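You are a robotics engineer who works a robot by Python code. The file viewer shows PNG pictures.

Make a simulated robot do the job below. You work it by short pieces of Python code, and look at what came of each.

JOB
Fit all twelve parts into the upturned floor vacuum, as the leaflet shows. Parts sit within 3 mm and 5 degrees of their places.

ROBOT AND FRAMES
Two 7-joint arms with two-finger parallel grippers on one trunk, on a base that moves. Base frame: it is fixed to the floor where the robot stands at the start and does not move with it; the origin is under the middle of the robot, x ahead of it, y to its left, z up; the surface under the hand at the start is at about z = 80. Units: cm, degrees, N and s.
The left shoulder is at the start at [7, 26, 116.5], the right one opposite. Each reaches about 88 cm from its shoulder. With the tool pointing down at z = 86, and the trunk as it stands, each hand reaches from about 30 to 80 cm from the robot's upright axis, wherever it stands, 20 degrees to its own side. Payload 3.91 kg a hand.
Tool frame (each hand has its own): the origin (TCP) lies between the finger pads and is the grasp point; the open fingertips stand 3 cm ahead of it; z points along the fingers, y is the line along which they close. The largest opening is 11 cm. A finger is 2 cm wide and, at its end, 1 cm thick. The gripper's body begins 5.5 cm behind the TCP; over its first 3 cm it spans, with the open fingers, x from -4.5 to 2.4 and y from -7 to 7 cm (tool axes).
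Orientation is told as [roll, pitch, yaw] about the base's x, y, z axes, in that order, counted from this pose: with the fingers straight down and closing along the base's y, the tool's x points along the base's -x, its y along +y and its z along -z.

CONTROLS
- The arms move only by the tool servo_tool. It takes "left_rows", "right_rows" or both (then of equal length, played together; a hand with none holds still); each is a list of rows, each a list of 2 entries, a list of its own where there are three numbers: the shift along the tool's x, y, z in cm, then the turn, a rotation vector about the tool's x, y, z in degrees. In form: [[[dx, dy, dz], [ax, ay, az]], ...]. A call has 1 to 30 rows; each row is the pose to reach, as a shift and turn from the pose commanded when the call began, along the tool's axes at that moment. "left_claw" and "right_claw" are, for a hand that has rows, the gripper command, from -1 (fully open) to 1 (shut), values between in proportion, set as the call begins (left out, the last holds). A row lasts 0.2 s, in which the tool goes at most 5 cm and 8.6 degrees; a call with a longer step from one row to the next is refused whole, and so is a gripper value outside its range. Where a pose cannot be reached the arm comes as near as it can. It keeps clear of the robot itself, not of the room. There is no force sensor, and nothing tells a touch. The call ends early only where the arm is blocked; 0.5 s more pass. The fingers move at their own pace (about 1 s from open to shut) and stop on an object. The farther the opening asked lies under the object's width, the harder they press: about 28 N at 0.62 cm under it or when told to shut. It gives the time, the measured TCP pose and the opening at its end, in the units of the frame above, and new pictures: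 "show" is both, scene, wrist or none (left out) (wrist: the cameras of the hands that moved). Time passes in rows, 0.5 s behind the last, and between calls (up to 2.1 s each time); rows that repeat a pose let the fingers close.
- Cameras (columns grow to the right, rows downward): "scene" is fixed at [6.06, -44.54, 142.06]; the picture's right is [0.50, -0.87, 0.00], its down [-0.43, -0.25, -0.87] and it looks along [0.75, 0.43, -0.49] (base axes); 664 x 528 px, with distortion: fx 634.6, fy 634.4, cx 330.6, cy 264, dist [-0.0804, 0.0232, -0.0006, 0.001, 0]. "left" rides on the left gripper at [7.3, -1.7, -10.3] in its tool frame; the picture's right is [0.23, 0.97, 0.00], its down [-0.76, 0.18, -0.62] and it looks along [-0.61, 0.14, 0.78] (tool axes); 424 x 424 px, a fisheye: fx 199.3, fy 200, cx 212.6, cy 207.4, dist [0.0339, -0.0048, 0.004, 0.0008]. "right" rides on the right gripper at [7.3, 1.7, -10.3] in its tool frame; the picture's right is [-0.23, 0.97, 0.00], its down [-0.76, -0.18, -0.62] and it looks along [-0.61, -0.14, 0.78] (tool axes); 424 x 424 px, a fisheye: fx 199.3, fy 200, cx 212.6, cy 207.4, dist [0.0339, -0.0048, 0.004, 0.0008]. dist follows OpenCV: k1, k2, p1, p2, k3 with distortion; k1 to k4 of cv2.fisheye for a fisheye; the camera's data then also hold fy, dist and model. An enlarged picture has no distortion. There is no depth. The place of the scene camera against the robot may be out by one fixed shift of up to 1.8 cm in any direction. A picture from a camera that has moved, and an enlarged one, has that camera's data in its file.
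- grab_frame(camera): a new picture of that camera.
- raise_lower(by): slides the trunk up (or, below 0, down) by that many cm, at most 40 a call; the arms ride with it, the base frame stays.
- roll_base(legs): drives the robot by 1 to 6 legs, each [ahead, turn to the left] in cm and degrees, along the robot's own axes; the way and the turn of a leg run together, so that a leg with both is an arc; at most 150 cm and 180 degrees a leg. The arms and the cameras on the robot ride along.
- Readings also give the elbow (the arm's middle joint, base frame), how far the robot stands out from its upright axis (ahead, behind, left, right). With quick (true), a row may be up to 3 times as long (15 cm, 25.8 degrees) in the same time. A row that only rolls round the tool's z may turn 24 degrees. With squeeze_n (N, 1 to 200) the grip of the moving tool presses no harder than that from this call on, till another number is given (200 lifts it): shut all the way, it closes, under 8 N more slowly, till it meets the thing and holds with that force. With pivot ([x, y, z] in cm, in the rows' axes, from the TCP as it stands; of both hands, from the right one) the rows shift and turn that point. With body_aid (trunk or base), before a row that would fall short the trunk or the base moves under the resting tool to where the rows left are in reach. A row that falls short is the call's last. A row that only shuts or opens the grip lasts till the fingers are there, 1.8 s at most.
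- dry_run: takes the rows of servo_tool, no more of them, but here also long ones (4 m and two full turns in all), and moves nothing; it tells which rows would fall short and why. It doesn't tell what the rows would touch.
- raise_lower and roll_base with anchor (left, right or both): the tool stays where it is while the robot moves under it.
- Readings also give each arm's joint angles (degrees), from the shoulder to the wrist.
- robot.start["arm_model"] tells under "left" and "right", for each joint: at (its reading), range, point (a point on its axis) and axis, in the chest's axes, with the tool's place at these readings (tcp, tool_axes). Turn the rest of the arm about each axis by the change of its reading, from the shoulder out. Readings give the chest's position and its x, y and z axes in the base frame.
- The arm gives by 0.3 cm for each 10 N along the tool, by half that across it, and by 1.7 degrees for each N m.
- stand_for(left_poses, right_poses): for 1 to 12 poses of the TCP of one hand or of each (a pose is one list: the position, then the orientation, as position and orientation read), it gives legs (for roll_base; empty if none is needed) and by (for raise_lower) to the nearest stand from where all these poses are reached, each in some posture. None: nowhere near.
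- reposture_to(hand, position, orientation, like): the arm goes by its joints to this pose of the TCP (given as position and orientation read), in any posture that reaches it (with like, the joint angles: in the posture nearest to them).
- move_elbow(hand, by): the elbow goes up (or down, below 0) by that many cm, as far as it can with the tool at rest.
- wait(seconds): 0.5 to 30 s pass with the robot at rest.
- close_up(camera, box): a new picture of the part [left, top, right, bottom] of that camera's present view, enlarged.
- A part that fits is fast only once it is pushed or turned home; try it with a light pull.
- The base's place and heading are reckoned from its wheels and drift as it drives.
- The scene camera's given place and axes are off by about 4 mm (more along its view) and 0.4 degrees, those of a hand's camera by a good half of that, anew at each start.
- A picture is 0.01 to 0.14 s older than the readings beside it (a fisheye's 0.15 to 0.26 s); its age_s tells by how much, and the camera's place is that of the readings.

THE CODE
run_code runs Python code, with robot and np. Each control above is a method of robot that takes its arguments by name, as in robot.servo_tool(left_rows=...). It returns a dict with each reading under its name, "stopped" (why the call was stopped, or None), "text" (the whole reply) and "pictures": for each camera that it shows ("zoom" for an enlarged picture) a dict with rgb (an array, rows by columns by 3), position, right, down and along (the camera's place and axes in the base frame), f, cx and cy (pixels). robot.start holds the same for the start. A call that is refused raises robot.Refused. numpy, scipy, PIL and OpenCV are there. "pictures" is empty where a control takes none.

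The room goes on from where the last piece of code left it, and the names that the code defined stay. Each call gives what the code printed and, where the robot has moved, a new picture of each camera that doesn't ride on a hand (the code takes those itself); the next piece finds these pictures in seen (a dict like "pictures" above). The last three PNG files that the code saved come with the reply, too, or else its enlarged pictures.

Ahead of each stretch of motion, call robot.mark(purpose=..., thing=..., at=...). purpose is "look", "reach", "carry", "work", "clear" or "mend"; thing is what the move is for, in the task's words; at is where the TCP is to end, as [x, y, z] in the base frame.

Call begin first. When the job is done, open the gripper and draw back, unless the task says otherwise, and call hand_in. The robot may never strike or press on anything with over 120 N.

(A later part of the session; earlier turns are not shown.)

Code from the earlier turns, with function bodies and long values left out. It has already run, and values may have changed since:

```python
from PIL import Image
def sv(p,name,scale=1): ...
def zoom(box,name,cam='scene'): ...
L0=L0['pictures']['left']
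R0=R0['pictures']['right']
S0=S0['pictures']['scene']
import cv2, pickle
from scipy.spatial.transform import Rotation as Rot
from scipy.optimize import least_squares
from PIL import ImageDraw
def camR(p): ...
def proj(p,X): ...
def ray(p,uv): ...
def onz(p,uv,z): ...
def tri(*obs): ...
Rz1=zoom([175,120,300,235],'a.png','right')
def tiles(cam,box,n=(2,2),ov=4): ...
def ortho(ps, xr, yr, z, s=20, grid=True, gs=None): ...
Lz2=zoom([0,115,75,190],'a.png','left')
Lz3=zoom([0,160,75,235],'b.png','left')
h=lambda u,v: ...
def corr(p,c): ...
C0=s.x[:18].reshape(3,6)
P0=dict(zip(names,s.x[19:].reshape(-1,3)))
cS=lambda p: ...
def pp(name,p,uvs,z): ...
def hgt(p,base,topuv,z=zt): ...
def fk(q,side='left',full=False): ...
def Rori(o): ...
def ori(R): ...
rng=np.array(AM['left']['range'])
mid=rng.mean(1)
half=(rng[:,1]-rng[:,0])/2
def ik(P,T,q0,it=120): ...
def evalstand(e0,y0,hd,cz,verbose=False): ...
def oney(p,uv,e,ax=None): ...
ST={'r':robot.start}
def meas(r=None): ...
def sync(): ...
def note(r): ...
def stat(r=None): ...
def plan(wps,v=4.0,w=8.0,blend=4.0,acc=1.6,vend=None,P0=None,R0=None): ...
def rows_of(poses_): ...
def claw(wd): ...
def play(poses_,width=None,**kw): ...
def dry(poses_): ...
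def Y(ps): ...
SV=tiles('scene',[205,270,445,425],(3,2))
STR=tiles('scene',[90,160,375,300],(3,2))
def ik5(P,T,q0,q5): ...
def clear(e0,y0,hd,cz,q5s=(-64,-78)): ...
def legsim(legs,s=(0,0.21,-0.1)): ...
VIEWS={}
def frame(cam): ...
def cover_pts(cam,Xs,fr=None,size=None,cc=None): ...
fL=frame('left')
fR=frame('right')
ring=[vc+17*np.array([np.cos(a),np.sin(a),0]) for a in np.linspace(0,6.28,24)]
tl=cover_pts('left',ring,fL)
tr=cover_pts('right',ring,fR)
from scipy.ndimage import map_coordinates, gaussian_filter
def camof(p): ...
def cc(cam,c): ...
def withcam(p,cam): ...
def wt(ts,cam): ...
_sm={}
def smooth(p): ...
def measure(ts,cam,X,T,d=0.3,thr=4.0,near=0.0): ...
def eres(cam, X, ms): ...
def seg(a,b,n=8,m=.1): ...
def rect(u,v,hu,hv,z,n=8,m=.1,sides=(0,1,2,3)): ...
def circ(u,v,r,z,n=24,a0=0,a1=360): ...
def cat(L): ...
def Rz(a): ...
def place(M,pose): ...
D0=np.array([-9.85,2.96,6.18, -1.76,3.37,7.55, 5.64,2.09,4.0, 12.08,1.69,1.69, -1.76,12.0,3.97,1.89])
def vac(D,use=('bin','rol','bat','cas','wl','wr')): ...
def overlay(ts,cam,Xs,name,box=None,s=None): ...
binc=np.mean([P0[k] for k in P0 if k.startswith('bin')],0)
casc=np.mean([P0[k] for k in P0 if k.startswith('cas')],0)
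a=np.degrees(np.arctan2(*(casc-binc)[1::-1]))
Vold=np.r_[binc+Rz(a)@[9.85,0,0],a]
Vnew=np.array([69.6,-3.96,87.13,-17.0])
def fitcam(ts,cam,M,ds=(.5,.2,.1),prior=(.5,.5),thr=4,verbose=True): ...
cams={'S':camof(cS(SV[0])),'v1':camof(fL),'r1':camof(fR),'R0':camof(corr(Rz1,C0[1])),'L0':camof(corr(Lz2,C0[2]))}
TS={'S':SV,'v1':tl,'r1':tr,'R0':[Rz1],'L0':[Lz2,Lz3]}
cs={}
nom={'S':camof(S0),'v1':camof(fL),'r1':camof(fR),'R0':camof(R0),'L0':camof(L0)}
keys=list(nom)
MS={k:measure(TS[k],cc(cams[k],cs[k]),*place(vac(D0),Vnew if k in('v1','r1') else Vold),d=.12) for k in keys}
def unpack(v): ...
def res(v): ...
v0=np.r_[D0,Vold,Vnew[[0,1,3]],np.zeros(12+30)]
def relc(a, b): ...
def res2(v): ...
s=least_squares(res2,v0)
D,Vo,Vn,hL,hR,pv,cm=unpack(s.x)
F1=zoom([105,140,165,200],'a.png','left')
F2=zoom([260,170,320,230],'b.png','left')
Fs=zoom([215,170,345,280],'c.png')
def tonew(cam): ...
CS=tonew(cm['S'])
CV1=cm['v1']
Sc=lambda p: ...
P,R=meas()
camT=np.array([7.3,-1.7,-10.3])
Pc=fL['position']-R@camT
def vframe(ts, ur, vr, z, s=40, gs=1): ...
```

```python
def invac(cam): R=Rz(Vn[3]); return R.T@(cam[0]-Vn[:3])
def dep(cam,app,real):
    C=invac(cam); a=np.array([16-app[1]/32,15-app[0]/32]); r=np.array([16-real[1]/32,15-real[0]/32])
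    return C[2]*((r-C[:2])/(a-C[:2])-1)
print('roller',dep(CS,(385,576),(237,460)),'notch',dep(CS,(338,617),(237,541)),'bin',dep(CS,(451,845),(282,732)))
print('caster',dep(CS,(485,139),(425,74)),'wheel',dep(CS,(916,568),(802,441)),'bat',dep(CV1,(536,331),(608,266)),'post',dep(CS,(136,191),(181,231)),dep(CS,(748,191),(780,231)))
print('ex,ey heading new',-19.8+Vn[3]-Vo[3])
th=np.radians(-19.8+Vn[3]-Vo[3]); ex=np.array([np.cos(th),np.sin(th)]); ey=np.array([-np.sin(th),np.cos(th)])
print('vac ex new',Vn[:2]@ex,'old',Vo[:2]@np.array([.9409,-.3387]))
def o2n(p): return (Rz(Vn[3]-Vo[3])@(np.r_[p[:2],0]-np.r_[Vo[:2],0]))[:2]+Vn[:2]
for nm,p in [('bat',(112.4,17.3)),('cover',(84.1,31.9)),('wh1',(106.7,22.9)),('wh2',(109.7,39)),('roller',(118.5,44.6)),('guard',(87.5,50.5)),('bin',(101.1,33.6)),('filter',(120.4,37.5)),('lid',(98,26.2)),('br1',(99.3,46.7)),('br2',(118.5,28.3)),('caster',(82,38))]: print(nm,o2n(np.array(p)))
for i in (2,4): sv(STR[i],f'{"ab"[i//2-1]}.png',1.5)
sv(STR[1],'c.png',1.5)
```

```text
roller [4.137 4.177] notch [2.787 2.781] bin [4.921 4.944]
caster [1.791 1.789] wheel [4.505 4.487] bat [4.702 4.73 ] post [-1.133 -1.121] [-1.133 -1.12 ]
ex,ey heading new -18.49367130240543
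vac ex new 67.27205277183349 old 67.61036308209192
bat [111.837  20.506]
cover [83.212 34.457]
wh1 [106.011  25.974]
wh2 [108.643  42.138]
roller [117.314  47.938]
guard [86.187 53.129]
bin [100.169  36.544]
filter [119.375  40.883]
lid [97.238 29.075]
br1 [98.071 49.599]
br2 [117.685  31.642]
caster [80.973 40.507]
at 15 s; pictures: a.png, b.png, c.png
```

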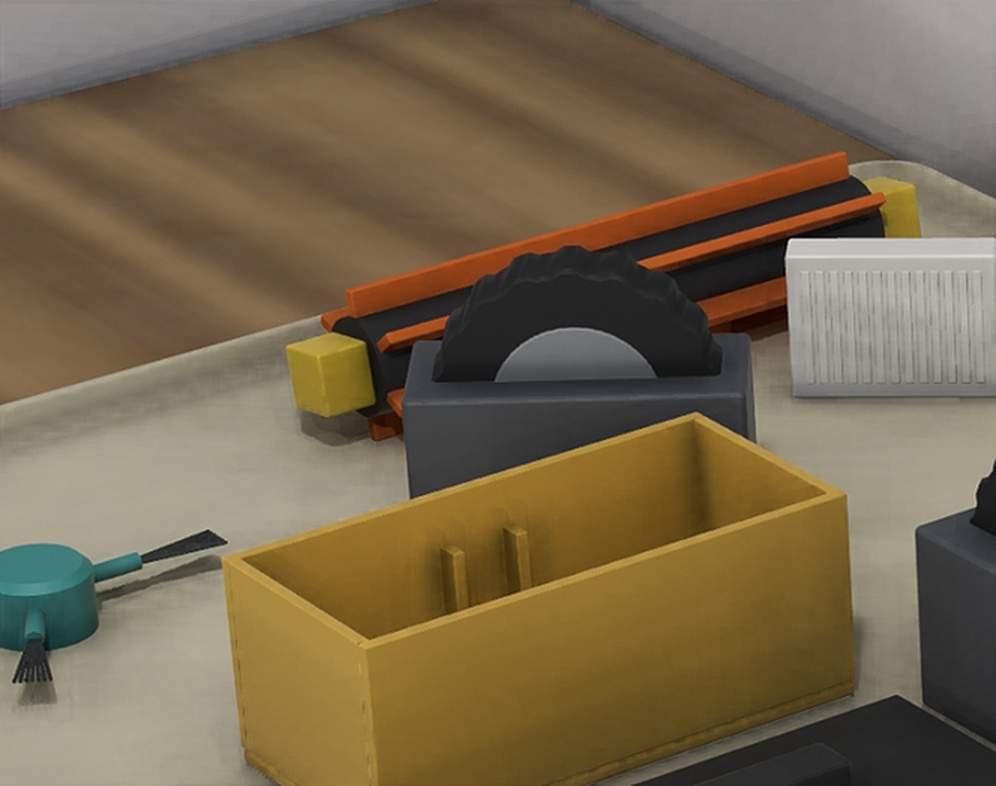

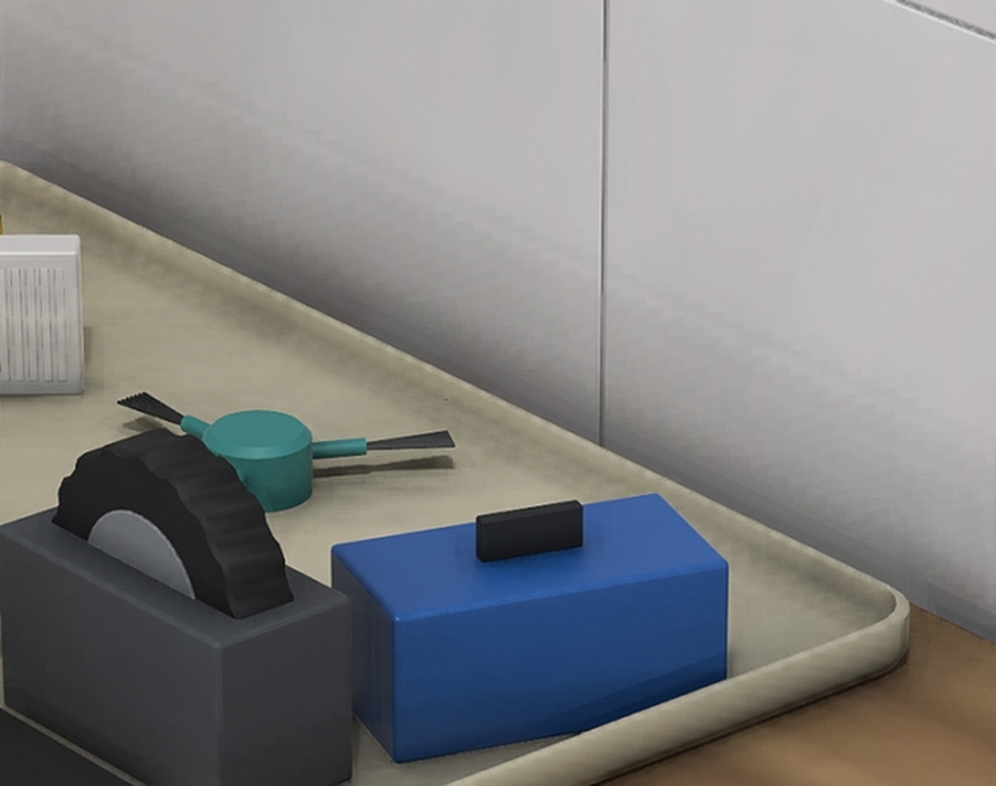

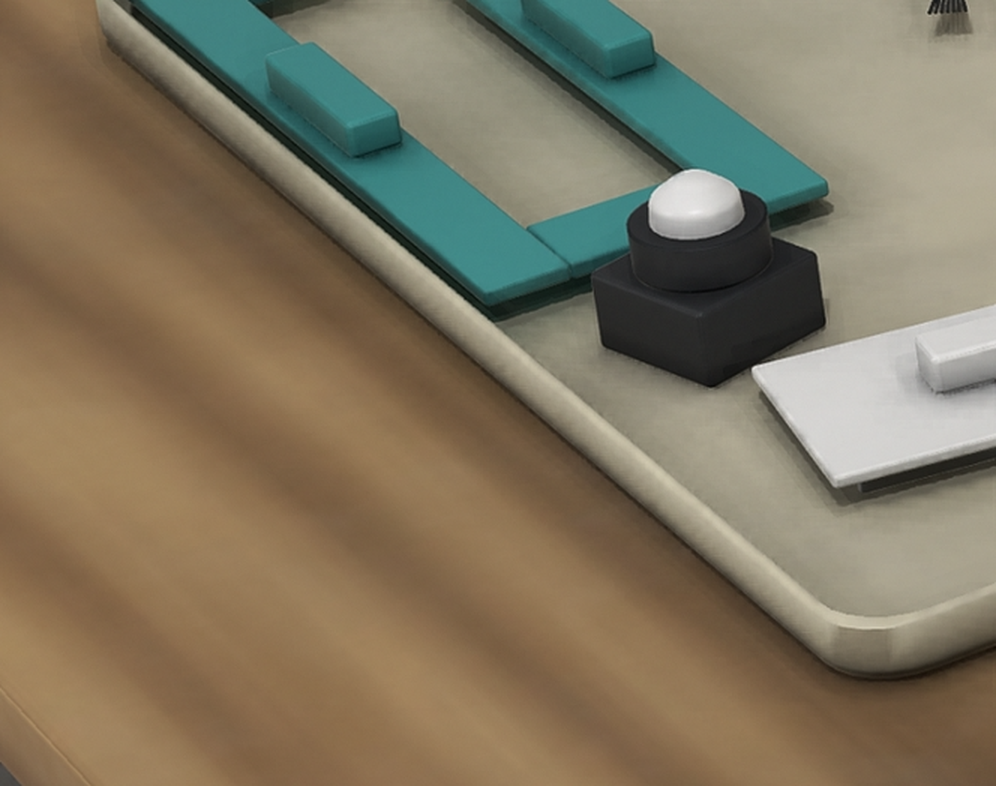

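```python
def track(q,poses_,B,Rb,gain=0.0,pw=1):
    out=[];q=np.array(q,float)
    for P,T in poses_:
        Pp=Rb.T@(P-B);Tt=Rb.T@T
        for k in range(6):
            p,t,pts,axs=fk(q,full=True)
            e=np.r_[Pp-p,20*Rot.from_matrix(Tt@t.T).as_rotvec()]
            J=np.vstack([np.cross(axs,p-pts).T,20*axs.T]); n=np.linalg.svd(J)[2][-1]
            u=(q-mid)/half; g=-np.sign(u)*np.abs(u)**pw*gain
            q=np.clip(q+np.degrees(J.T@np.linalg.solve(J@J.T+.5*np.eye(6),e)+n*(n@g)),rng[:,0],rng[:,1])
        out.append((q.copy(),Rb@fk(q,full=True)[2][3]+B,np.linalg.norm(e)))
    return out
pl0=plan([((47,22,103),Y(-36))],P0=np.array([50.97,37.79,118.54]),R0=Y(0))
for g,pw in((0,1),(.01,1),(.05,1),(.02,7),(.1,7)):
    print(g,pw,track([134.6,42,-125,98.2,-83.5,30.9,137.8],pl0,np.array([0,0,125.2]),np.eye(3),g,pw)[-1][0].round(1))
def predict(pl,g=0.0,pw=7,every=2):
    r=ST['r']; B=np.array(r['chest position']); Rb=Rz(r['robot x, y, heading'][2])
    o=track(r['left_joint angles'],pl,B,Rb,g,pw); cl=[np.hypot(max(0,86.2-E[:2]@ex),max(0,137.6-E[2])) for q,E,e in o]
    for i in list(range(0,len(o),every))+[len(o)-1] if every else [int(np.argmin(cl)),len(o)-1]:
        q,E,e=o[i]; print(i,pl[i][0].round(0),q.round(0),'elb ex %.1f z %.1f clr %.1f e %.2f'%(E[:2]@ex,E[2],cl[i],e))
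ST['P']=np.array(Pc)
pl=plan([((70,14,95),Y(-95)),((92,26,94),Y(-60)),((111.8,20.5,93),Y(-36.7))],blend=10)
predict(pl); dry(pl)
```

```text
0 1 [ 115.3   29.7 -119.8  117.8  -65.4   11.8  138.9]
0.01 1 [ 110.8   31.6 -112.4  117.4  -72.1   10.6  138. ]
0.05 1 [101.4  33.6 -97.5 116.5 -84.    7.9 136.6]
0.02 7 [ 115.2   29.8 -119.6  117.8  -65.5   11.8  138.9]
0.1 7 [ 113.7   30.4 -117.2  117.7  -67.8   11.4  138.6]
0 [ 67.   1. 103.] [ 116.   30. -121.  120.  -64.   11.  141.] elb ex 75.0 z 138.6 clr 11.2 e 0.00
2 [ 68.   7. 100.] [ 113.   35. -123.  130.  -63.    3.  150.] elb ex 76.9 z 136.5 clr 9.4 e 0.00
4 [71. 13. 96.] [ 110.   43. -128.  138.  -63.   -7.  157.] elb ex 79.2 z 133.5 clr 8.1 e 0.00
6 [76. 18. 95.] [ 112.   58. -133.  140.  -65.  -10.  154.] elb ex 80.7 z 131.4 clr 8.3 e 0.00
8 [83. 21. 94.] [ 118.   73. -136.  135.  -71.   -8.  146.] elb ex 79.5 z 129.1 clr 10.8 e 0.00
10 [90. 24. 94.] [ 123.   86. -137.  125.  -78.   -6.  137.] elb ex 77.0 z 126.0 clr 14.8 e 0.00
12 [98. 24. 94.] [ 124.   88. -136.  108.  -78.   -3.  129.] elb ex 76.4 z 125.3 clr 15.7 e 0.00
14 [105.  22.  93.] [ 120.   81. -139.   88.  -72.    5.  125.] elb ex 78.0 z 127.1 clr 13.3 e 0.00
16 [111.  21.  93.] [ 113.   73. -140.   70.  -66.   15.  123.] elb ex 79.7 z 128.0 clr 11.6 e 0.00
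17 [112.  20.  93.] [ 112.   72. -140.   67.  -65.   17.  123.] elb ex 79.9 z 128.0 clr 11.5 e 0.00
18 rows: every row is in reach
at 15 s; pictures: scene
```

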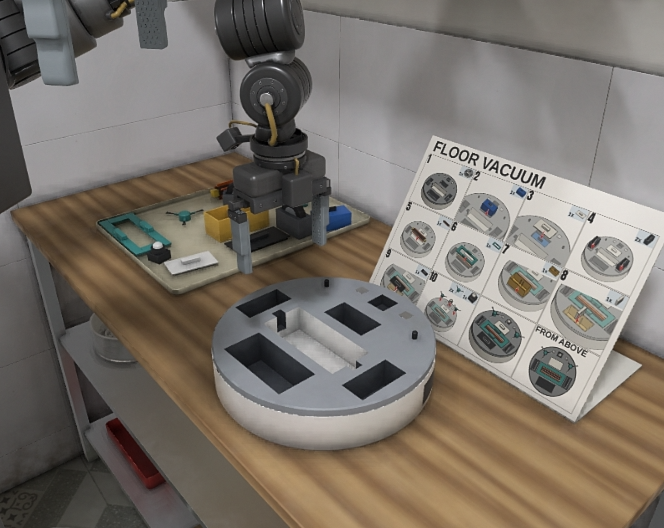

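```python
def track(q,poses_,B,Rb,gain=0.0,pw=1):
    out=[];q=np.array(q,float); lo=rng[:,0]+1;hi=rng[:,1]-1
    for P,T in poses_:
        Pp=Rb.T@(P-B);Tt=Rb.T@T
        for k in range(6):
            p,t,pts,axs=fk(q,full=True)
            e=np.r_[Pp-p,20*Rot.from_matrix(Tt@t.T).as_rotvec()]
            J=np.vstack([np.cross(axs,p-pts).T,20*axs.T]); W=np.ones(7)
            for _ in range(3):
                dq=np.degrees(W*(J.T@np.linalg.solve((J*W)@J.T+.5*np.eye(6),e)))
                bad=((q+dq>hi)&(dq>0))|((q+dq<lo)&(dq<0))
                if not bad.any(): break
                W[bad]=1e-3
            q=np.clip(q+dq,rng[:,0],rng[:,1])
        out.append((q.copy(),Rb@fk(q,full=True)[2][3]+B,np.linalg.norm(e)))
    return out
robot.mark(purpose='reach',thing='battery',at=[111.8,20.5,93])
r=note(robot.move_elbow(hand='left',by=-4)); stat()
pl=plan([((72,12,95),Y(-95)),((92,24,93.5),Y(-60)),((111.8,20.5,93),Y(-36.7))],blend=10)
predict(pl); dry(pl)
```

```text
t 15.7 pos [66.57, 0.5, 102.85] ori [0.1, -0.3, -109.0] w 11.02 stopped None
   q [107.7, 32.3, -107.7, 117.4, -75.9, 9.3, 138.1] elbow [85.38, 14.33, 134.57] chest [32.17, 39.19, 125.35] base [32.06, 39.0, -73.1]
   meas-cmd [ 0.09  -0.07  -0.252] [-0.062  0.127  0.1  ]
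0 [ 67.   1. 103.] [ 107.   33. -108.  119.  -76.    8.  140.] elb ex 76.7 z 134.4 clr 10.0 e 0.00
2 [69.  6. 99.] [ 104.   40. -110.  128.  -75.    2.  147.] elb ex 78.7 z 131.9 clr 9.4 e 0.00
4 [73. 12. 96.] [ 101.   50. -114.  134.  -74.   -6.  152.] elb ex 80.7 z 129.1 clr 10.1 e 0.00
6 [79. 16. 94.] [ 101.   64. -116.  134.  -75.   -8.  149.] elb ex 81.1 z 127.6 clr 11.2 e 0.00
8 [86. 20. 94.] [ 103.   77. -117.  129.  -76.   -7.  142.] elb ex 79.4 z 126.4 clr 13.1 e 0.00
10 [93. 22. 94.] [ 104.   85. -117.  116.  -78.   -5.  134.] elb ex 77.5 z 125.5 clr 14.9 e 0.00
12 [101.  22.  93.] [ 104.   85. -118.   99.  -76.   -1.  127.] elb ex 77.6 z 125.5 clr 14.9 e 0.00
14 [108.  21.  93.] [ 102.   78. -119.   77.  -74.    6.  121.] elb ex 79.1 z 126.0 clr 13.6 e 0.00
16 [112.  20.  93.] [ 100.   74. -120.   65.  -72.   11.  118.] elb ex 79.9 z 126.0 clr 13.2 e 0.00
16 [112.  20.  93.] [ 100.   74. -120.   65.  -72.   11.  118.] elb ex 79.9 z 126.0 clr 13.2 e 0.00
17 rows: every row is in reach
at 16 s; pictures: scene
```

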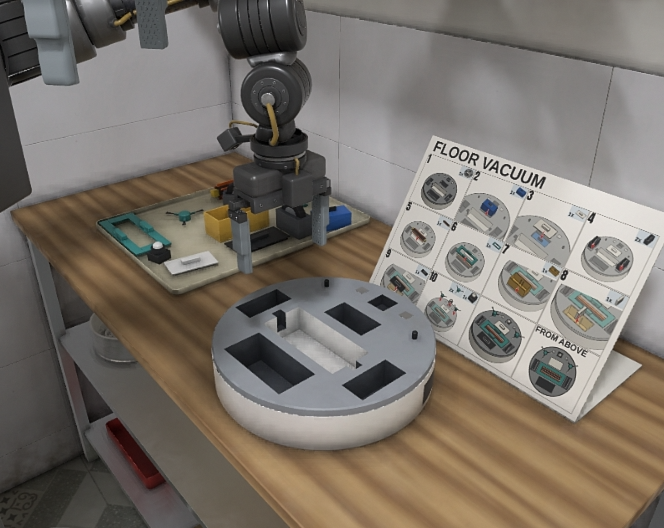

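```python
VM=vac(D)
f2=frame('left'); t2=cover_pts('left',ring,f2); c2=fitcam(t2,cc(camof(f2),hL),place(VM,Vn),prior=(.1,.15))
print(f2['position'],fL['position'])
pl=plan([((69,8,95.5),Y(-100)),((92,24,93.5),Y(-60)),((111.8,20.5,93),Y(-36.7))],blend=8)
predict(pl,every=0)
play(pl,width=2.6); stat()
def look(name,Xs=None,save='a.png',size=None):
    f=frame('left'); cam=cc(camof(f),hL)
    ts=cover_pts('left',Xs,f,size=size) if Xs is not None else []
    VIEWS[name]=dict(fr=f,t=ts,r=ST['r'],cam=cam,cmd=(ST['P'].copy(),ST['R'].copy()))
    if save: sv(f,save,2)
    return VIEWS[name]
def toolof(f):
    """tool pose that the picture's camera data imply"""
    C,Rc=camof(f); R=Rc.T@RCT; return C-R@CAMT,R
# nominal camera mount, averaged
RCT=np.mean([camR(x)@Rori(o) for x,o in ((L0,robot.start['left_orientation']),(fL,VIEWS['v1']['r']['left_orientation']))],0); U,_,Vt=np.linalg.svd(RCT); RCT=U@Vt; CAMT=camT.copy()
print(RCT)
v=look('bat_h',[(x,y,81) for x in (90,125) for y in (12,52)],size=(75,75)); print(len(v['t']))
ortho(wt(v['t'],v['cam']),(88,128),(10,54),83.7,s=22,gs=2).save('b.png')
p_,r_=toolof(v['fr']); print(p_,ori(r_))
```

```text
n 189 of 192 med 0.0031 c [-0.077  0.064 -0.184  0.006 -0.19  -0.023]
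[ 67.31   8.08 113.15] [ 67.24   8.07 113.37]
1 [ 67.   3. 101.] [ 105.   35. -109.  122.  -75.    5.  143.] elb ex 77.4 z 133.0 clr 9.9 e 0.00
16 [112.  20.  93.] [ 100.   74. -120.   65.  -72.   11.  118.] elb ex 79.9 z 126.0 clr 13.1 e 0.00
t 19.6 pos [111.96, 20.54, 92.86] ori [-0.2, 0.2, -36.4] w 2.62 stopped None
   q [100.9, 73.9, -122.2, 63.9, -71.7, 12.3, 117.8] elbow [96.88, 37.73, 126.05] chest [32.15, 38.97, 125.18] base [32.06, 38.99, -73.1]
   meas-cmd [ 0.16  0.04 -0.14] [-0.042  0.28   0.3  ]
[[ 0.228  0.974  0.001]
 [-0.761  0.179 -0.624]
 [-0.607  0.142  0.782]]
20
[111.9    20.592  92.824] [ -0.171   0.243 -36.619]
at 20 s; pictures: scene, a.png, b.png
```

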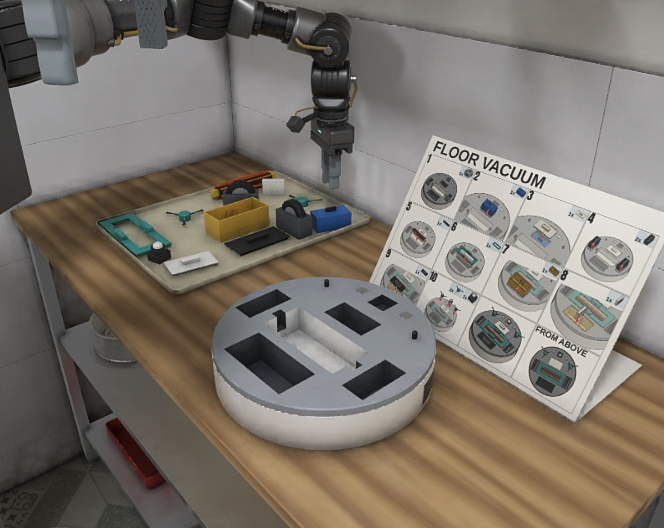

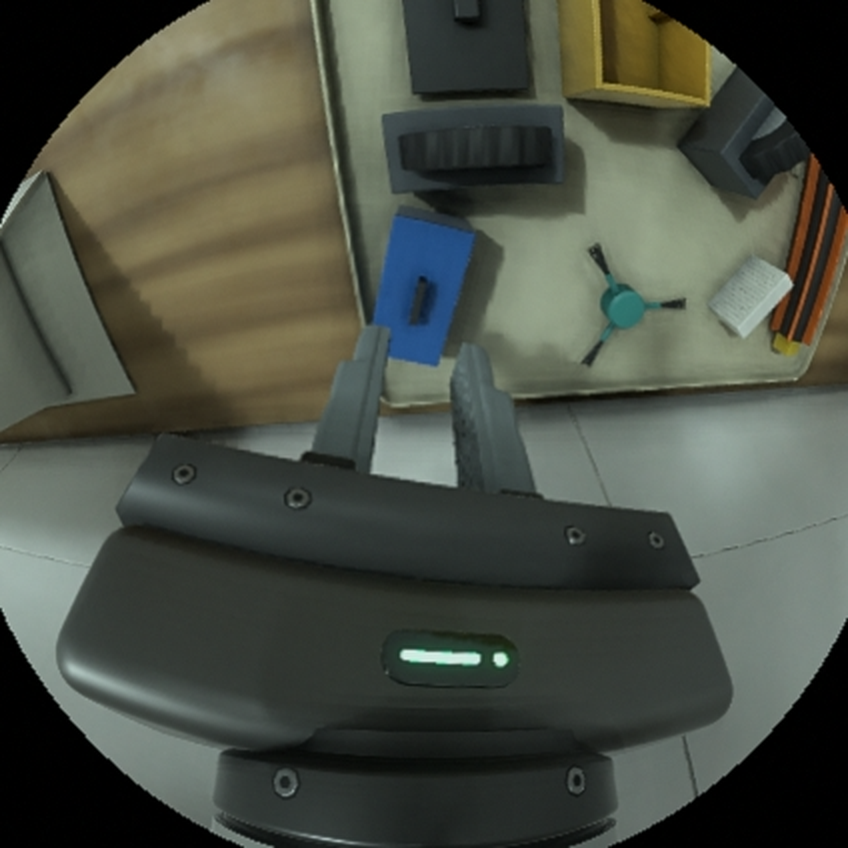

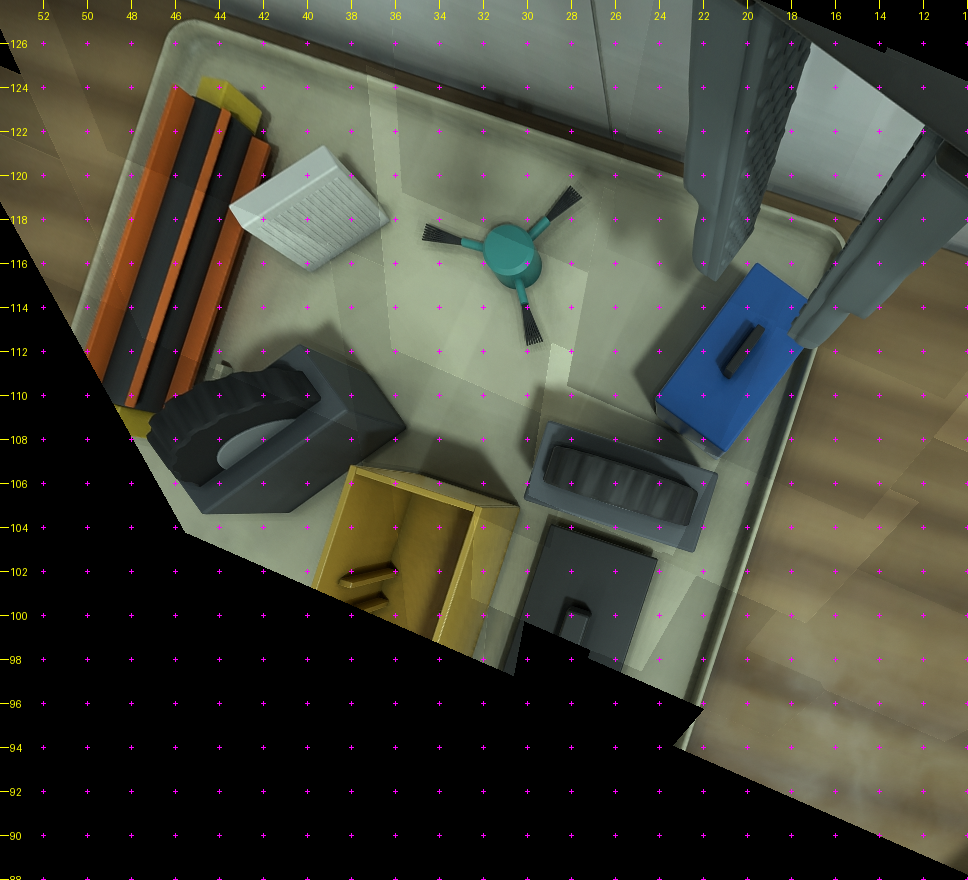

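```python
def boxe(Cl,cen,hf,r=0.0,n=8,m=.12,kinds=('sil',),skip=()):
    """edges of a box seen from Cl (part frame). Edge names like '+x+z'. Returns list of (pts,tans) and names"""
    cen=np.array(cen,float);hf=np.array(hf,float);out=[]
    for a in range(3):
        b,c=[k for k in range(3) if k!=a]
        for sb in(1,-1):
            for sc in(1,-1):
                nm='+-'[sb<0]+'xyz'[b]+'+-'[sc<0]+'xyz'[c]
                fb=sb*(Cl[b]-cen[b])>hf[b]; fc=sc*(Cl[c]-cen[c])>hf[c]
                kind='sil' if fb!=fc else 'in' if fb else 'hid'
                if (kind in kinds or nm in kinds) and nm not in skip: out.append((nm,kind))
    return [o[0] for o in out]
def boxpts(Cl,cen,hf,names,r=0.0,n=8,m=.12):
    cen=np.array(cen,float);hf=np.array(hf,float);L=[]
    for nm in names:
        sb=1 if nm[0]=='+' else -1; sc=1 if nm[2]=='+' else -1; b='xyz'.index(nm[1]); c='xyz'.index(nm[3]); a=3-b-c
        p=cen.copy(); p[b]+=sb*(hf[b]-r); p[c]+=sc*(hf[c]-r); o=np.zeros(3); o[b]=sb; o[c]=sc
        e=np.eye(3)[a]; nn=np.cross(e,p-Cl); nn/=np.linalg.norm(nn)
        fb=sb*(Cl[b]-cen[b])>hf[b]; fc=sc*(Cl[c]-cen[c])>hf[c]
        p=p+(r*nn*np.sign(nn@o) if fb!=fc else r*o/np.sqrt(2))
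        L.append(seg(p-e*hf[a],p+e*hf[a],n,m))
    return L
def local(cam,pose):
    R=Rz(pose[3])
    if len(pose)>4: R=R@Rot.from_euler('xy',pose[4:6],degrees=True).as_matrix()
    return R.T@(cam[0]-pose[:3])
def fit(model,v0,sig,views,ds=(.4,.2,.1),thr=4,near=0.5,verbose=True,sc=.015):
    """model(v,key)->(cam,X,T); views: key->tiles; sig: prior widths"""
    v0=np.array(v0,float); v=v0.copy(); sig=np.array(sig,float)
    for d in ds:
        ms={k:measure(views[k],*model(v,k),d=d,thr=thr,near=near) for k in views}
        s_=max(sc,d/6)
        def f(v):
            r=[]
            for k in views:
                cam,X,T=model(v,k); e=eres(cam,X,ms[k])/s_; r.append(np.sign(e)*np.sqrt(np.log1p(e*e)))
            return np.concatenate(r+[(v-v0)/sig])
        s=least_squares(f,v,x_scale=np.minimum(sig,1)); v=s.x
    if verbose:
        for k in views:
            cam,X,T=model(v,k); e=np.abs(eres(cam,X,ms[k])); print(k,'n',len(e),'/',len(X),'inl',(e<.04).sum(),'med %.3f'%np.median(e))
        print('v',v); print('sd',np.sqrt(np.diag(np.linalg.pinv(s.jac.T@s.jac))))
    return v
def virt(ts,cam,Xc,half_cm,px=640,up=(0,0,1)):
    """a virtual pinhole view centred on Xc, made from the tiles"""
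    C=cam[0]; a=np.array(Xc,float)-C; d=np.linalg.norm(a); a/=d
    rt=cam[1][0]-a*(cam[1][0]@a); rt/=np.linalg.norm(rt); dn=np.cross(a,rt); f=px/2*d/half_cm
    g=(np.arange(px)-(px-1)/2)/f; Dr=a+g[None,:,None]*rt+g[:,None,None]*dn; X=C+Dr*d
    out=np.zeros((px,px,3),np.uint8); best=np.zeros((px,px))
    for p in wt(ts,cam):
        uv=proj(p,X).astype(np.float32); H,W=p['rgb'].shape[:2]
        m=np.minimum(np.minimum(uv[...,0],W-1-uv[...,0]),np.minimum(uv[...,1],H-1-uv[...,1]))
        s=np.where(m>0,p['f']*(1+np.minimum(m,60)/100),0)
        if not s.any(): continue
        im=cv2.remap(p['rgb'],uv[...,0],uv[...,1],cv2.INTER_CUBIC); k=s>best; out[k]=im[k]; best[k]=s[k]
    return dict(rgb=out,position=C,right=rt,down=dn,along=a,f=f,cx=(px-1)/2,cy=(px-1)/2)
def draw(p,Xs=(),gam=1.0):
    rgb=(255*(p['rgb']/255.)**gam).astype(np.uint8); im=Image.fromarray(rgb); d=ImageDraw.Draw(im)
    for X,col in zip(Xs,[(255,0,0),(0,255,0),(255,255,0),(255,0,255)]):
        for u,v in proj(p,X): d.ellipse([u-1,v-1,u+1,v+1],fill=col)
    return im
def side(ims,name):
    W=sum(i.width for i in ims); H=max(i.height for i in ims); o=Image.new('RGB',(W,H)); x=0
    for i in ims: o.paste(i,(x,0)); x+=i.width
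    o.save(name)
def show(model,v,views,Xc,half_cm,name='a.png',gam=.7):
    side([draw(virt(views[k],model(v,k)[0],Xc,half_cm),[model(v,k)[1]],gam) for k in views],name)
cams={'S':CS,'L':VIEWS['bat_h']['cam']}; views={'L':VIEWS['bat_h']['t'],'S':STR}
p0=np.array([111.7,20.4,80.3,-36.7])
nb={k:boxe(local(cams[k],p0),(0,0,1.7),(3.9,2,1.7)) for k in cams}; nt={k:boxe(local(cams[k],p0),(0,0,3.9),(1.3,.2,.5)) for k in cams}; print(nb,nt)
def m_bat(v,k):
    Cl=local(cams[k],v[:4])
    L=boxpts(Cl,(0,0,v[6]/2),(v[4],v[5],v[6]/2),nb[k],r=.08)+boxpts(Cl,(0,0,v[6]+v[9]/2),(v[7],v[8],v[9]/2),nt[k],r=.05,n=4,m=.2)
    return (cams[k],)+place(cat(L),v[:4])
vb=fit(m_bat,[*p0,3.9,2,3.4,1.3,.2,1.0],[1,1,.5,3,.3,.3,.3,.3,.2,.3],views,ds=(.4,.25,.12,.08))
show(m_bat,vb,views,vb[:3]+[0,0,2],6)
```

```text
{'S': ['+y+z', '-y-z', '+x+z', '-x-z', '+x-y', '-x+y'], 'L': ['+y+z', '-y+z', '+x+z', '-x-z', '-x+y', '-x-y']} {'S': ['+y+z', '-y-z', '+x+z', '-x-z', '+x-y', '-x+y'], 'L': ['+y+z', '-y-z', '+x+z', '-x-z', '+x-y', '-x+y']}
L n 52 / 72 inl 49 med 0.005
S n 43 / 72 inl 43 med 0.007
v [111.613  20.423  80.322 -36.529   3.712   2.028   3.506   1.359   0.195   1.015]
sd [0.004 0.003 0.009 0.095 0.005 0.004 0.011 0.007 0.005 0.011]
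at 20 s; pictures: a.png
```

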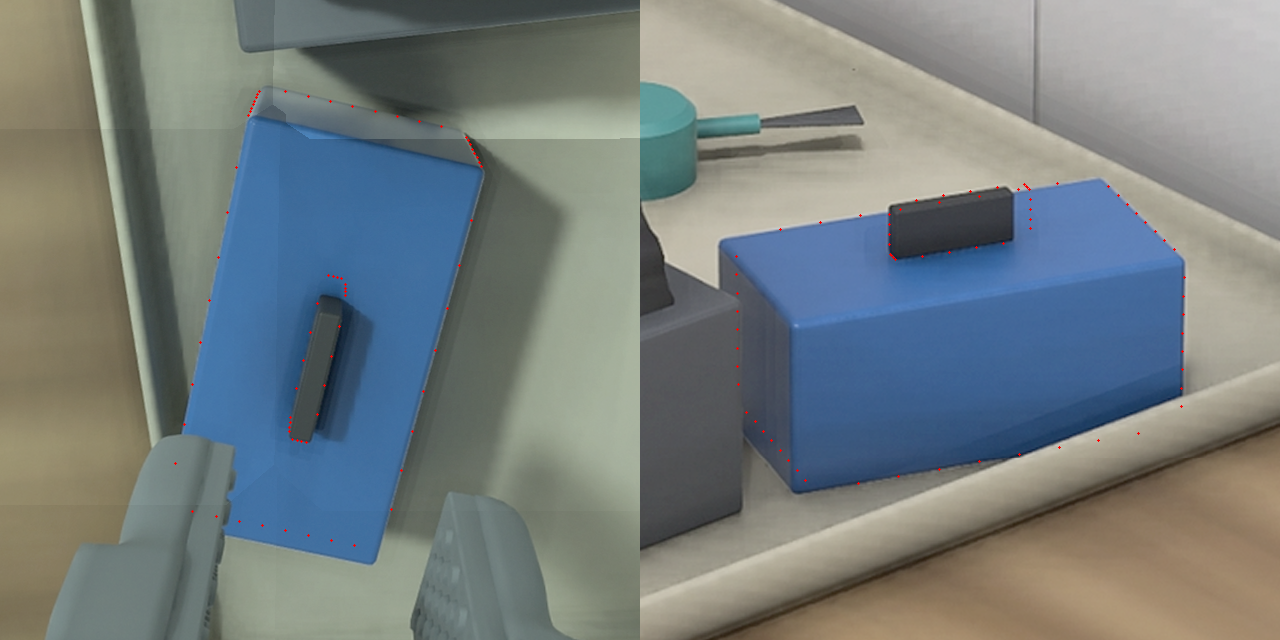

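```python
def m_bat(v,k):
    cam=cams[k] if k=='L' else cc(cams[k],np.r_[v[10:12],0,0,0,0])
    Cl=local(cam,v[:4])
    L=boxpts(Cl,(0,0,v[6]/2),(v[4],v[5],v[6]/2),nb[k],r=.08)+boxpts(Cl,(0,0,v[6]+v[9]/2),(v[7],v[8],v[9]/2),nt[k],r=.05,n=4,m=.2)
    return (cam,)+place(cat(L),v[:4])
vb=fit(m_bat,[111.8,20.3,80.3,-36.6,3.9,2,3.4,1.2,.2,1.0,.3,.1],[1,1,.1,3,.3,.3,.3,.3,.2,.3,.5,.5],views,ds=(.3,.2,.12,.08))
show(m_bat,vb,views,vb[:3]+[0,0,2],6)
```

```text
L n 66 / 72 inl 62 med 0.003
S n 58 / 72 inl 56 med 0.006
v [111.789  20.302  80.205 -36.548   3.905   2.039   3.511   1.194   0.198   1.018   0.367   0.037]
sd [0.011 0.006 0.029 0.089 0.005 0.005 0.011 0.004 0.004 0.01  0.012 0.024]
at 20 s; pictures: a.png
```

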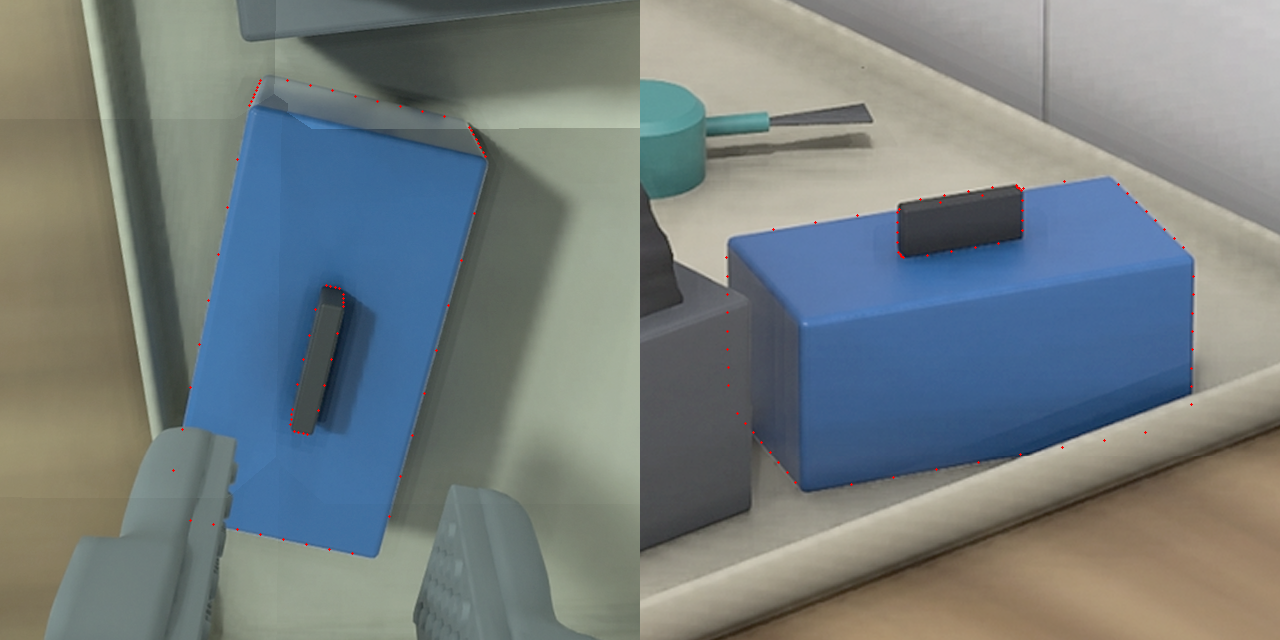

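```python
az=np.arctan2(1.7,7.3); ti=np.radians(38.55)
al=np.array([-np.sin(ti)*np.cos(az),np.sin(ti)*np.sin(az),np.cos(ti)]); rt=np.array([np.sin(az),np.cos(az),0]); RCT=np.array([rt,np.cross(al,rt),al]); print(RCT)
CAMT=np.array([7.33,-1.71,-10.33])
HR=Rot.from_rotvec(np.radians(hL[3:])).as_matrix()@RCT
tipobs=[(F2,(268,218),(1,1)),(F2,(147,453),(-1,1)),(F1,(535,263),(1,-1)),(F1,(537,538),(-1,-1))]
def f(v):
    return np.concatenate([proj(withcam(p,(v[:3],HR)),np.array([sx*v[3],sy*5.51,3.0]))-h(*uv) for p,uv,(sx,sy) in tipobs])
s=least_squares(f,[7.5,-1.6,-10.3,.97]); print(s.x,s.fun); HT=s.x[:3].copy()
def camtool(P,R): return P+R@HT, HR@R.T
def toolcam(cam): R=cam[1].T@HR; return cam[0]-R@HT,R
def blendpose(P1,R1,P2,R2,g): return P1+g*(P2-P1), Rot.from_rotvec(g*Rot.from_matrix(R2@R1.T).as_rotvec()).as_matrix()@R1
LOG=[]
def settle(f,g=.4):
    Pm,Rm=blendpose(*meas(),*toolof(f),.5)
    LOG.append(dict(cmd=(ST['P'].copy(),ST['R'].copy()),rd=meas(),cm=toolof(f)))
    print('est-cmd',Pm-ST['P'],np.degrees(Rot.from_matrix(Rm@ST['R'].T).as_rotvec()))
    ST['P'],ST['R']=blendpose(ST['P'],ST['R'],Pm,Rm,g)
settle(VIEWS['bat_h']['fr'],.6)
cams['L']=camtool(ST['P'],ST['R']); VIEWS['bat_h']['cam']=cams['L']
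vb=fit(m_bat,vb,[1,1,.3,3,.01,.1,.1,.1,.1,.1,.5,.5],views,ds=(.2,.12,.08))
```

```text
[[ 0.227  0.974  0.   ]
 [-0.762  0.177 -0.623]
 [-0.607  0.141  0.782]]
[  7.558  -1.592 -10.294   0.971] [ 0.287  1.194 -0.797  1.126  0.41  -0.89   0.021 -1.333]
est-cmd [ 0.149  0.061 -0.17 ] [-0.04   0.277  0.23 ]
L n 66 / 72 inl 62 med 0.003
S n 58 / 72 inl 56 med 0.006
v [111.725  20.31   80.289 -36.586   3.903   2.039   3.508   1.194   0.198   1.017   0.327  -0.016]
sd [0.011 0.006 0.029 0.088 0.004 0.005 0.011 0.004 0.004 0.009 0.011 0.024]
at 20 s; pictures: none, as the robot has not moved
```

```python
def V2W(u,v,z=0): return Vn[:3]+Rz(Vn[3])@np.array([u,v,z])
def W2V(X): return Rz(Vn[3]).T@(np.array(X)-Vn[:3])
q=Sc(S0); Cv=W2V(q['position']); dv=Rz(Vn[3]).T@ray(q,(433,136)); print('leaflet top left (vac frame)',Cv+dv*(11.1-Cv[1])/dv[1])
def grip(width,**kw):
    return play([(ST['P'].copy(),ST['R'].copy())],width=width,**kw)
G=np.array([vb[0],vb[1],vb[2]+vb[6]+3.1])
robot.mark(purpose='reach',thing='battery',at=G.tolist())
play(plan([(G,Y(vb[3]))],v=2.5)); stat()
grip(0); stat()
P,R=ST['P'],ST['R']
v=look('bat_g',[P+R@np.array([x,y,z]) for x in(-4,4.5) for y in(-2.5,2.5) for z in (2,7)],size=(75,75))
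draw(virt(v['t'],camtool(P,R),P+R@[0,0,4],5.5,800),gam=.7).save('b.png')
```

```text
leaflet top left (vac frame) [34.582 11.1   18.879]
t 20.9 pos [111.73, 20.26, 87.05] ori [-0.1, 0.1, -36.4] w 2.62 stopped None
   q [89.6, 71.1, -121.3, 61.2, -61.6, 14.7, 120.4] elbow [96.54, 36.07, 123.45] chest [32.11, 39.13, 125.09] base [32.06, 38.99, -73.1]
   meas-cmd [ 0.005 -0.05   0.153] [-0.021  0.14   0.186]
t 21.6 pos [111.71, 20.23, 87.07] ori [0.0, -0.1, -36.5] w 0.38 stopped None
   q [89.7, 71.3, -121.2, 61.5, -61.6, 14.4, 120.6] elbow [96.68, 36.05, 123.37] chest [32.13, 39.11, 125.08] base [32.06, 38.99, -73.1]
   meas-cmd [-0.015 -0.08   0.173] [-0.06  -0.08   0.086]
at 22 s; pictures: scene, a.png, b.png
```

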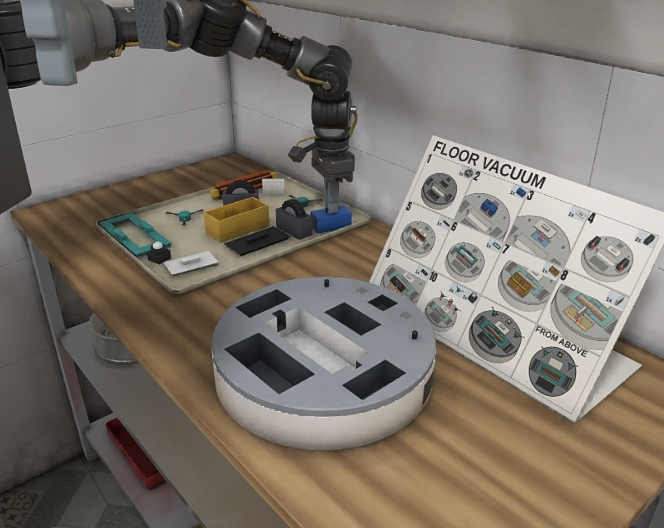

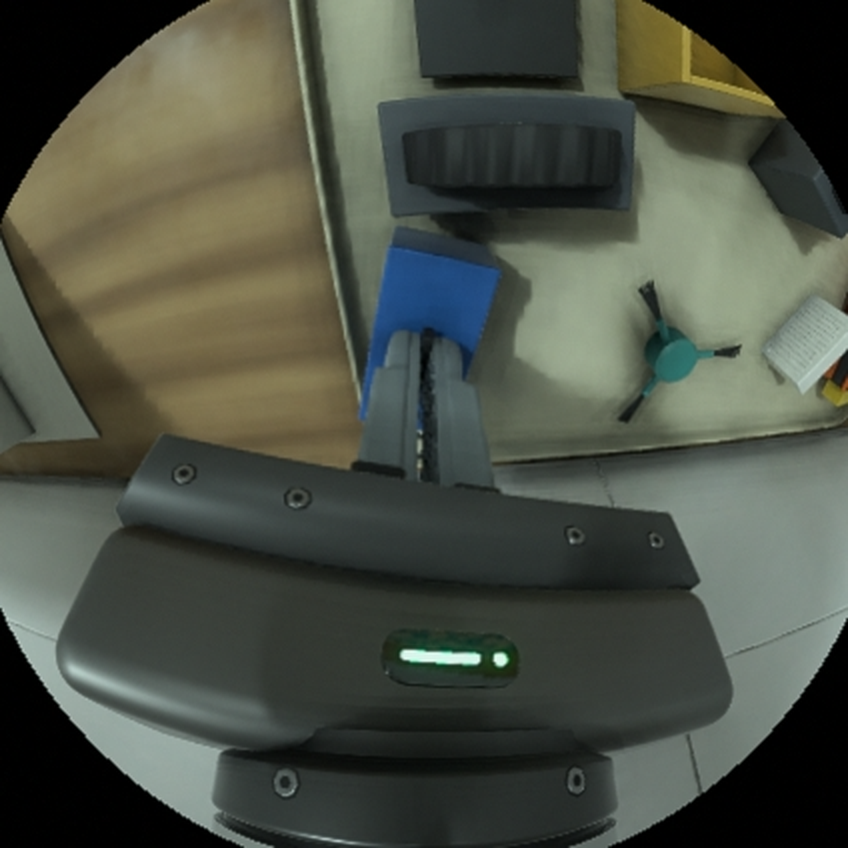

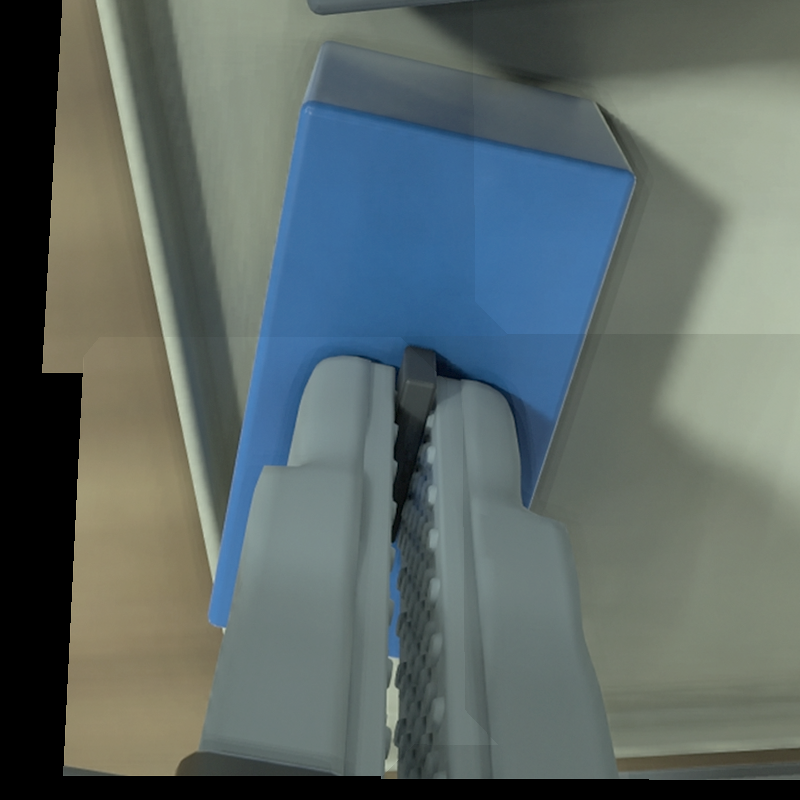

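```python
PSI=Vn[3]-90
H=V2W(D[6],0,0.9+6.62)
robot.mark(purpose='carry',thing='battery',at=V2W(D[6],0,-4.7+6.62).tolist())
pl=plan([(G+[-1,0.5,9],None,3),(V2W(14,17,9.3),Y(-75)),(H+[0,0,2],Y(PSI)),(H,None,1.5)],blend=5)
predict(pl,every=0); dry(pl)
play(pl); stat()
P,R=ST['P'],ST['R']
v=look('bat_p',[V2W(u,w) for u in (-13,14) for w in (-8,14)]+[P+R@np.array([x,y,z]) for x in(-4,4.5) for y in(-2.5,2.5) for z in (2,7)],size=(75,75)); print(len(v['t']))
cam0=camtool(P,R); c=fitcam(v['t'],cam0,place(VM,Vn),ds=(.4,.2,.1),prior=(.3,.4)); cam=cc(cam0,c)
Pv,Rv=toolcam(cam); print('vision-cmd',Pv-P,np.degrees(Rot.from_matrix(Rv@R.T).as_rotvec()))
Pv2,Rv2=toolof(v['fr']); print('camdata-cmd',Pv2-P,np.degrees(Rot.from_matrix(Rv2@R.T).as_rotvec()))
sT=cover_pts('scene',[V2W(u,w,z) for u in (2,9) for w in (-5,5) for z in (0,6)],cc=Sc)
side([draw(virt(v['t'],cam,V2W(D[6],0,2),7),[place(VM,Vn)[0]],gam=.7),draw(virt(sT,CS,V2W(D[6],0,2),7),[place(VM,Vn)[0]],gam=.7)],'b.png')
```

```text
11 [84.  4. 96.] [ 102.   52. -114.  106.  -75.    3.  129.] elb ex 80.8 z 129.2 clr 10.0 e 0.00
16 [75. -5. 95.] [  98.   34. -113.   93.  -71.    6.  115.] elb ex 77.5 z 128.6 clr 12.5 e 0.00
17 rows: every row is in reach
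t 25.5 pos [74.96, -5.33, 94.49] ori [-0.1, -0.1, -107.1] w 0.38 stopped None
   q [98.9, 33.7, -114.9, 94.1, -69.4, 5.9, 115.9] elbow [86.04, 13.73, 129.14] chest [32.16, 39.09, 125.08] base [32.06, 38.99, -73.1]
   meas-cmd [-0.103  0.037 -0.121] [-0.066  0.125 -0.08 ]
20
n 147 of 192 med 0.004 c [-0.24  -0.146 -0.032  0.093  0.09   0.026]
vision-cmd [-0.252  0.135 -0.052] [-0.087  0.093 -0.036]
camdata-cmd [-0.267 -0.07  -0.18 ] [-0.152  0.143  0.013]
at 26 s; pictures: scene, a.png, b.png
```

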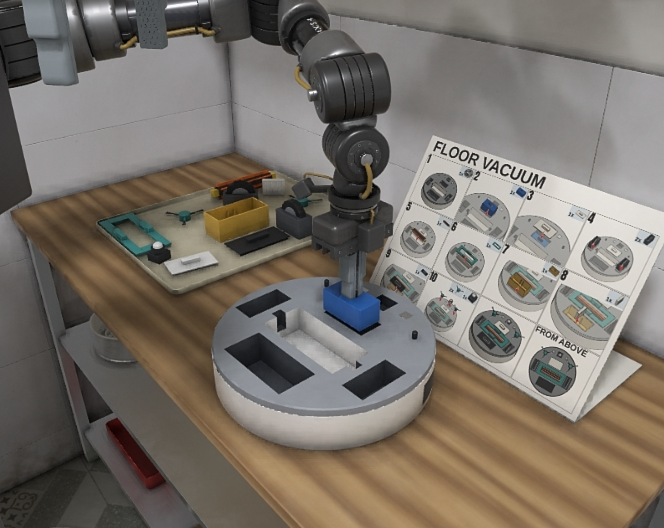

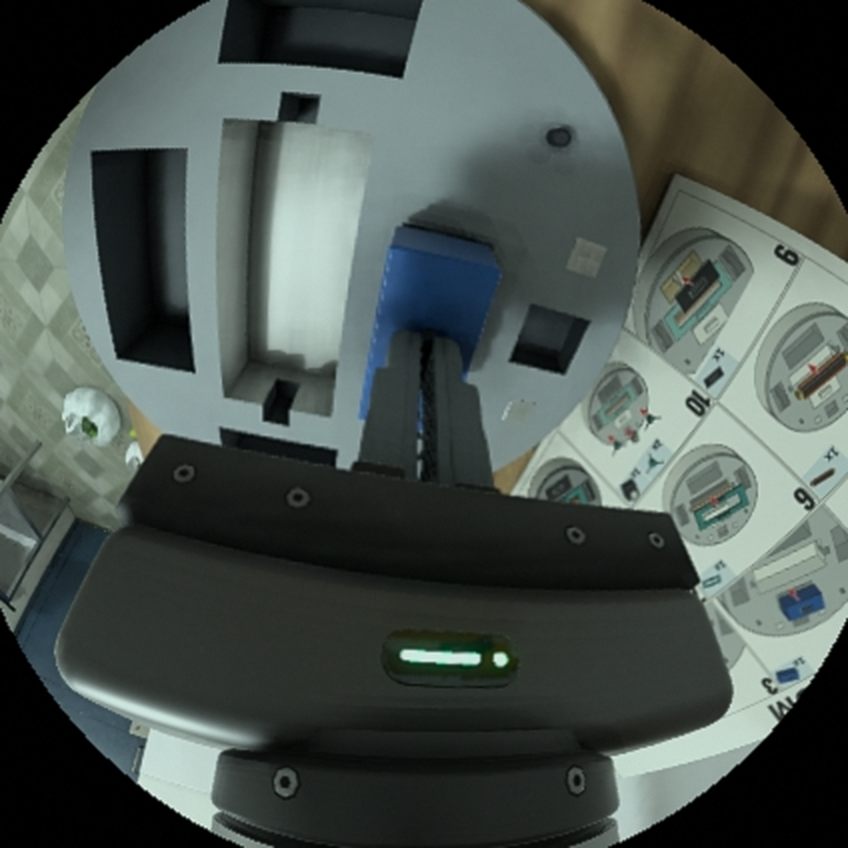

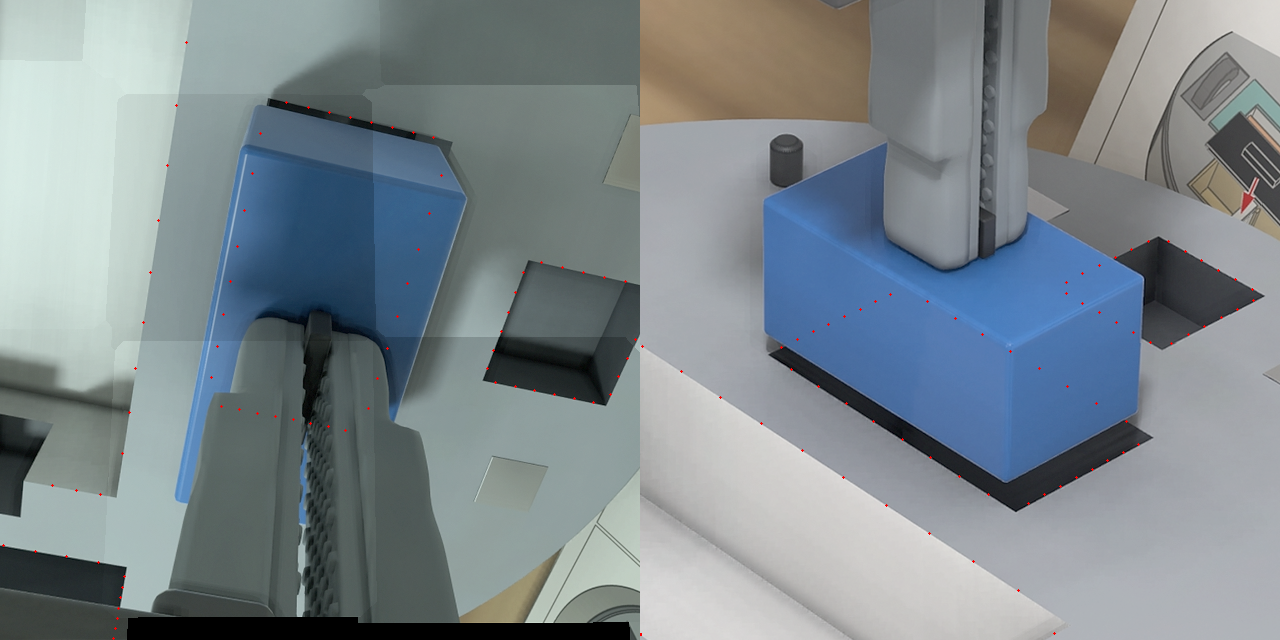

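```python
ST['P'],ST['R']=Pv,Rv
cams={'L':cam,'S':CS}; views={'L':v['t'],'S':sT}
p0=np.r_[Pv-[0,0,6.62],PSI,0,0]
nb={k:boxe(local(cams[k],p0),(0,0,1.75),(3.9,2,1.75)) for k in cams}; print(nb)
def m_box(v,k):
    Cl=local(cams[k],v[:6])
    return (cams[k],)+place(cat(boxpts(Cl,(0,0,v[8]/2),(v[6],v[7],v[8]/2),nb[k],r=.08,n=12,m=.08)),v[:6])
vp=fit(m_box,[*p0,3.9,2.02,3.5],[.5,.5,.5,1,1,1,.03,.03,.03],views,ds=(.25,.12,.08))
print('in vac',W2V(vp[:3]),'yaw',vp[3]-PSI,'in tool',Rv.T@(vp[:3]-Pv))
show(m_box,vp,views,vp[:3]+[0,0,2],6)
```

```text
{'L': ['+y+z', '-y+z', '+x+z', '-x-z', '-x+y', '-x-y'], 'S': ['+y+z', '-y-z', '+x-z', '-x+z', '+x+y', '-x-y']}
L n 54 / 72 inl 50 med 0.008
S n 69 / 72 inl 67 med 0.005
v [  74.855   -5.206   87.732 -106.245   -0.428    0.12     3.891    2.002    3.552]
sd [0.009 0.006 0.007 0.104 0.139 0.144 0.006 0.003 0.009]
in vac [5.373 0.093 0.641] yaw 0.7753302894657708 in tool [0.051 0.042 6.827]
at 26 s; pictures: a.png
```

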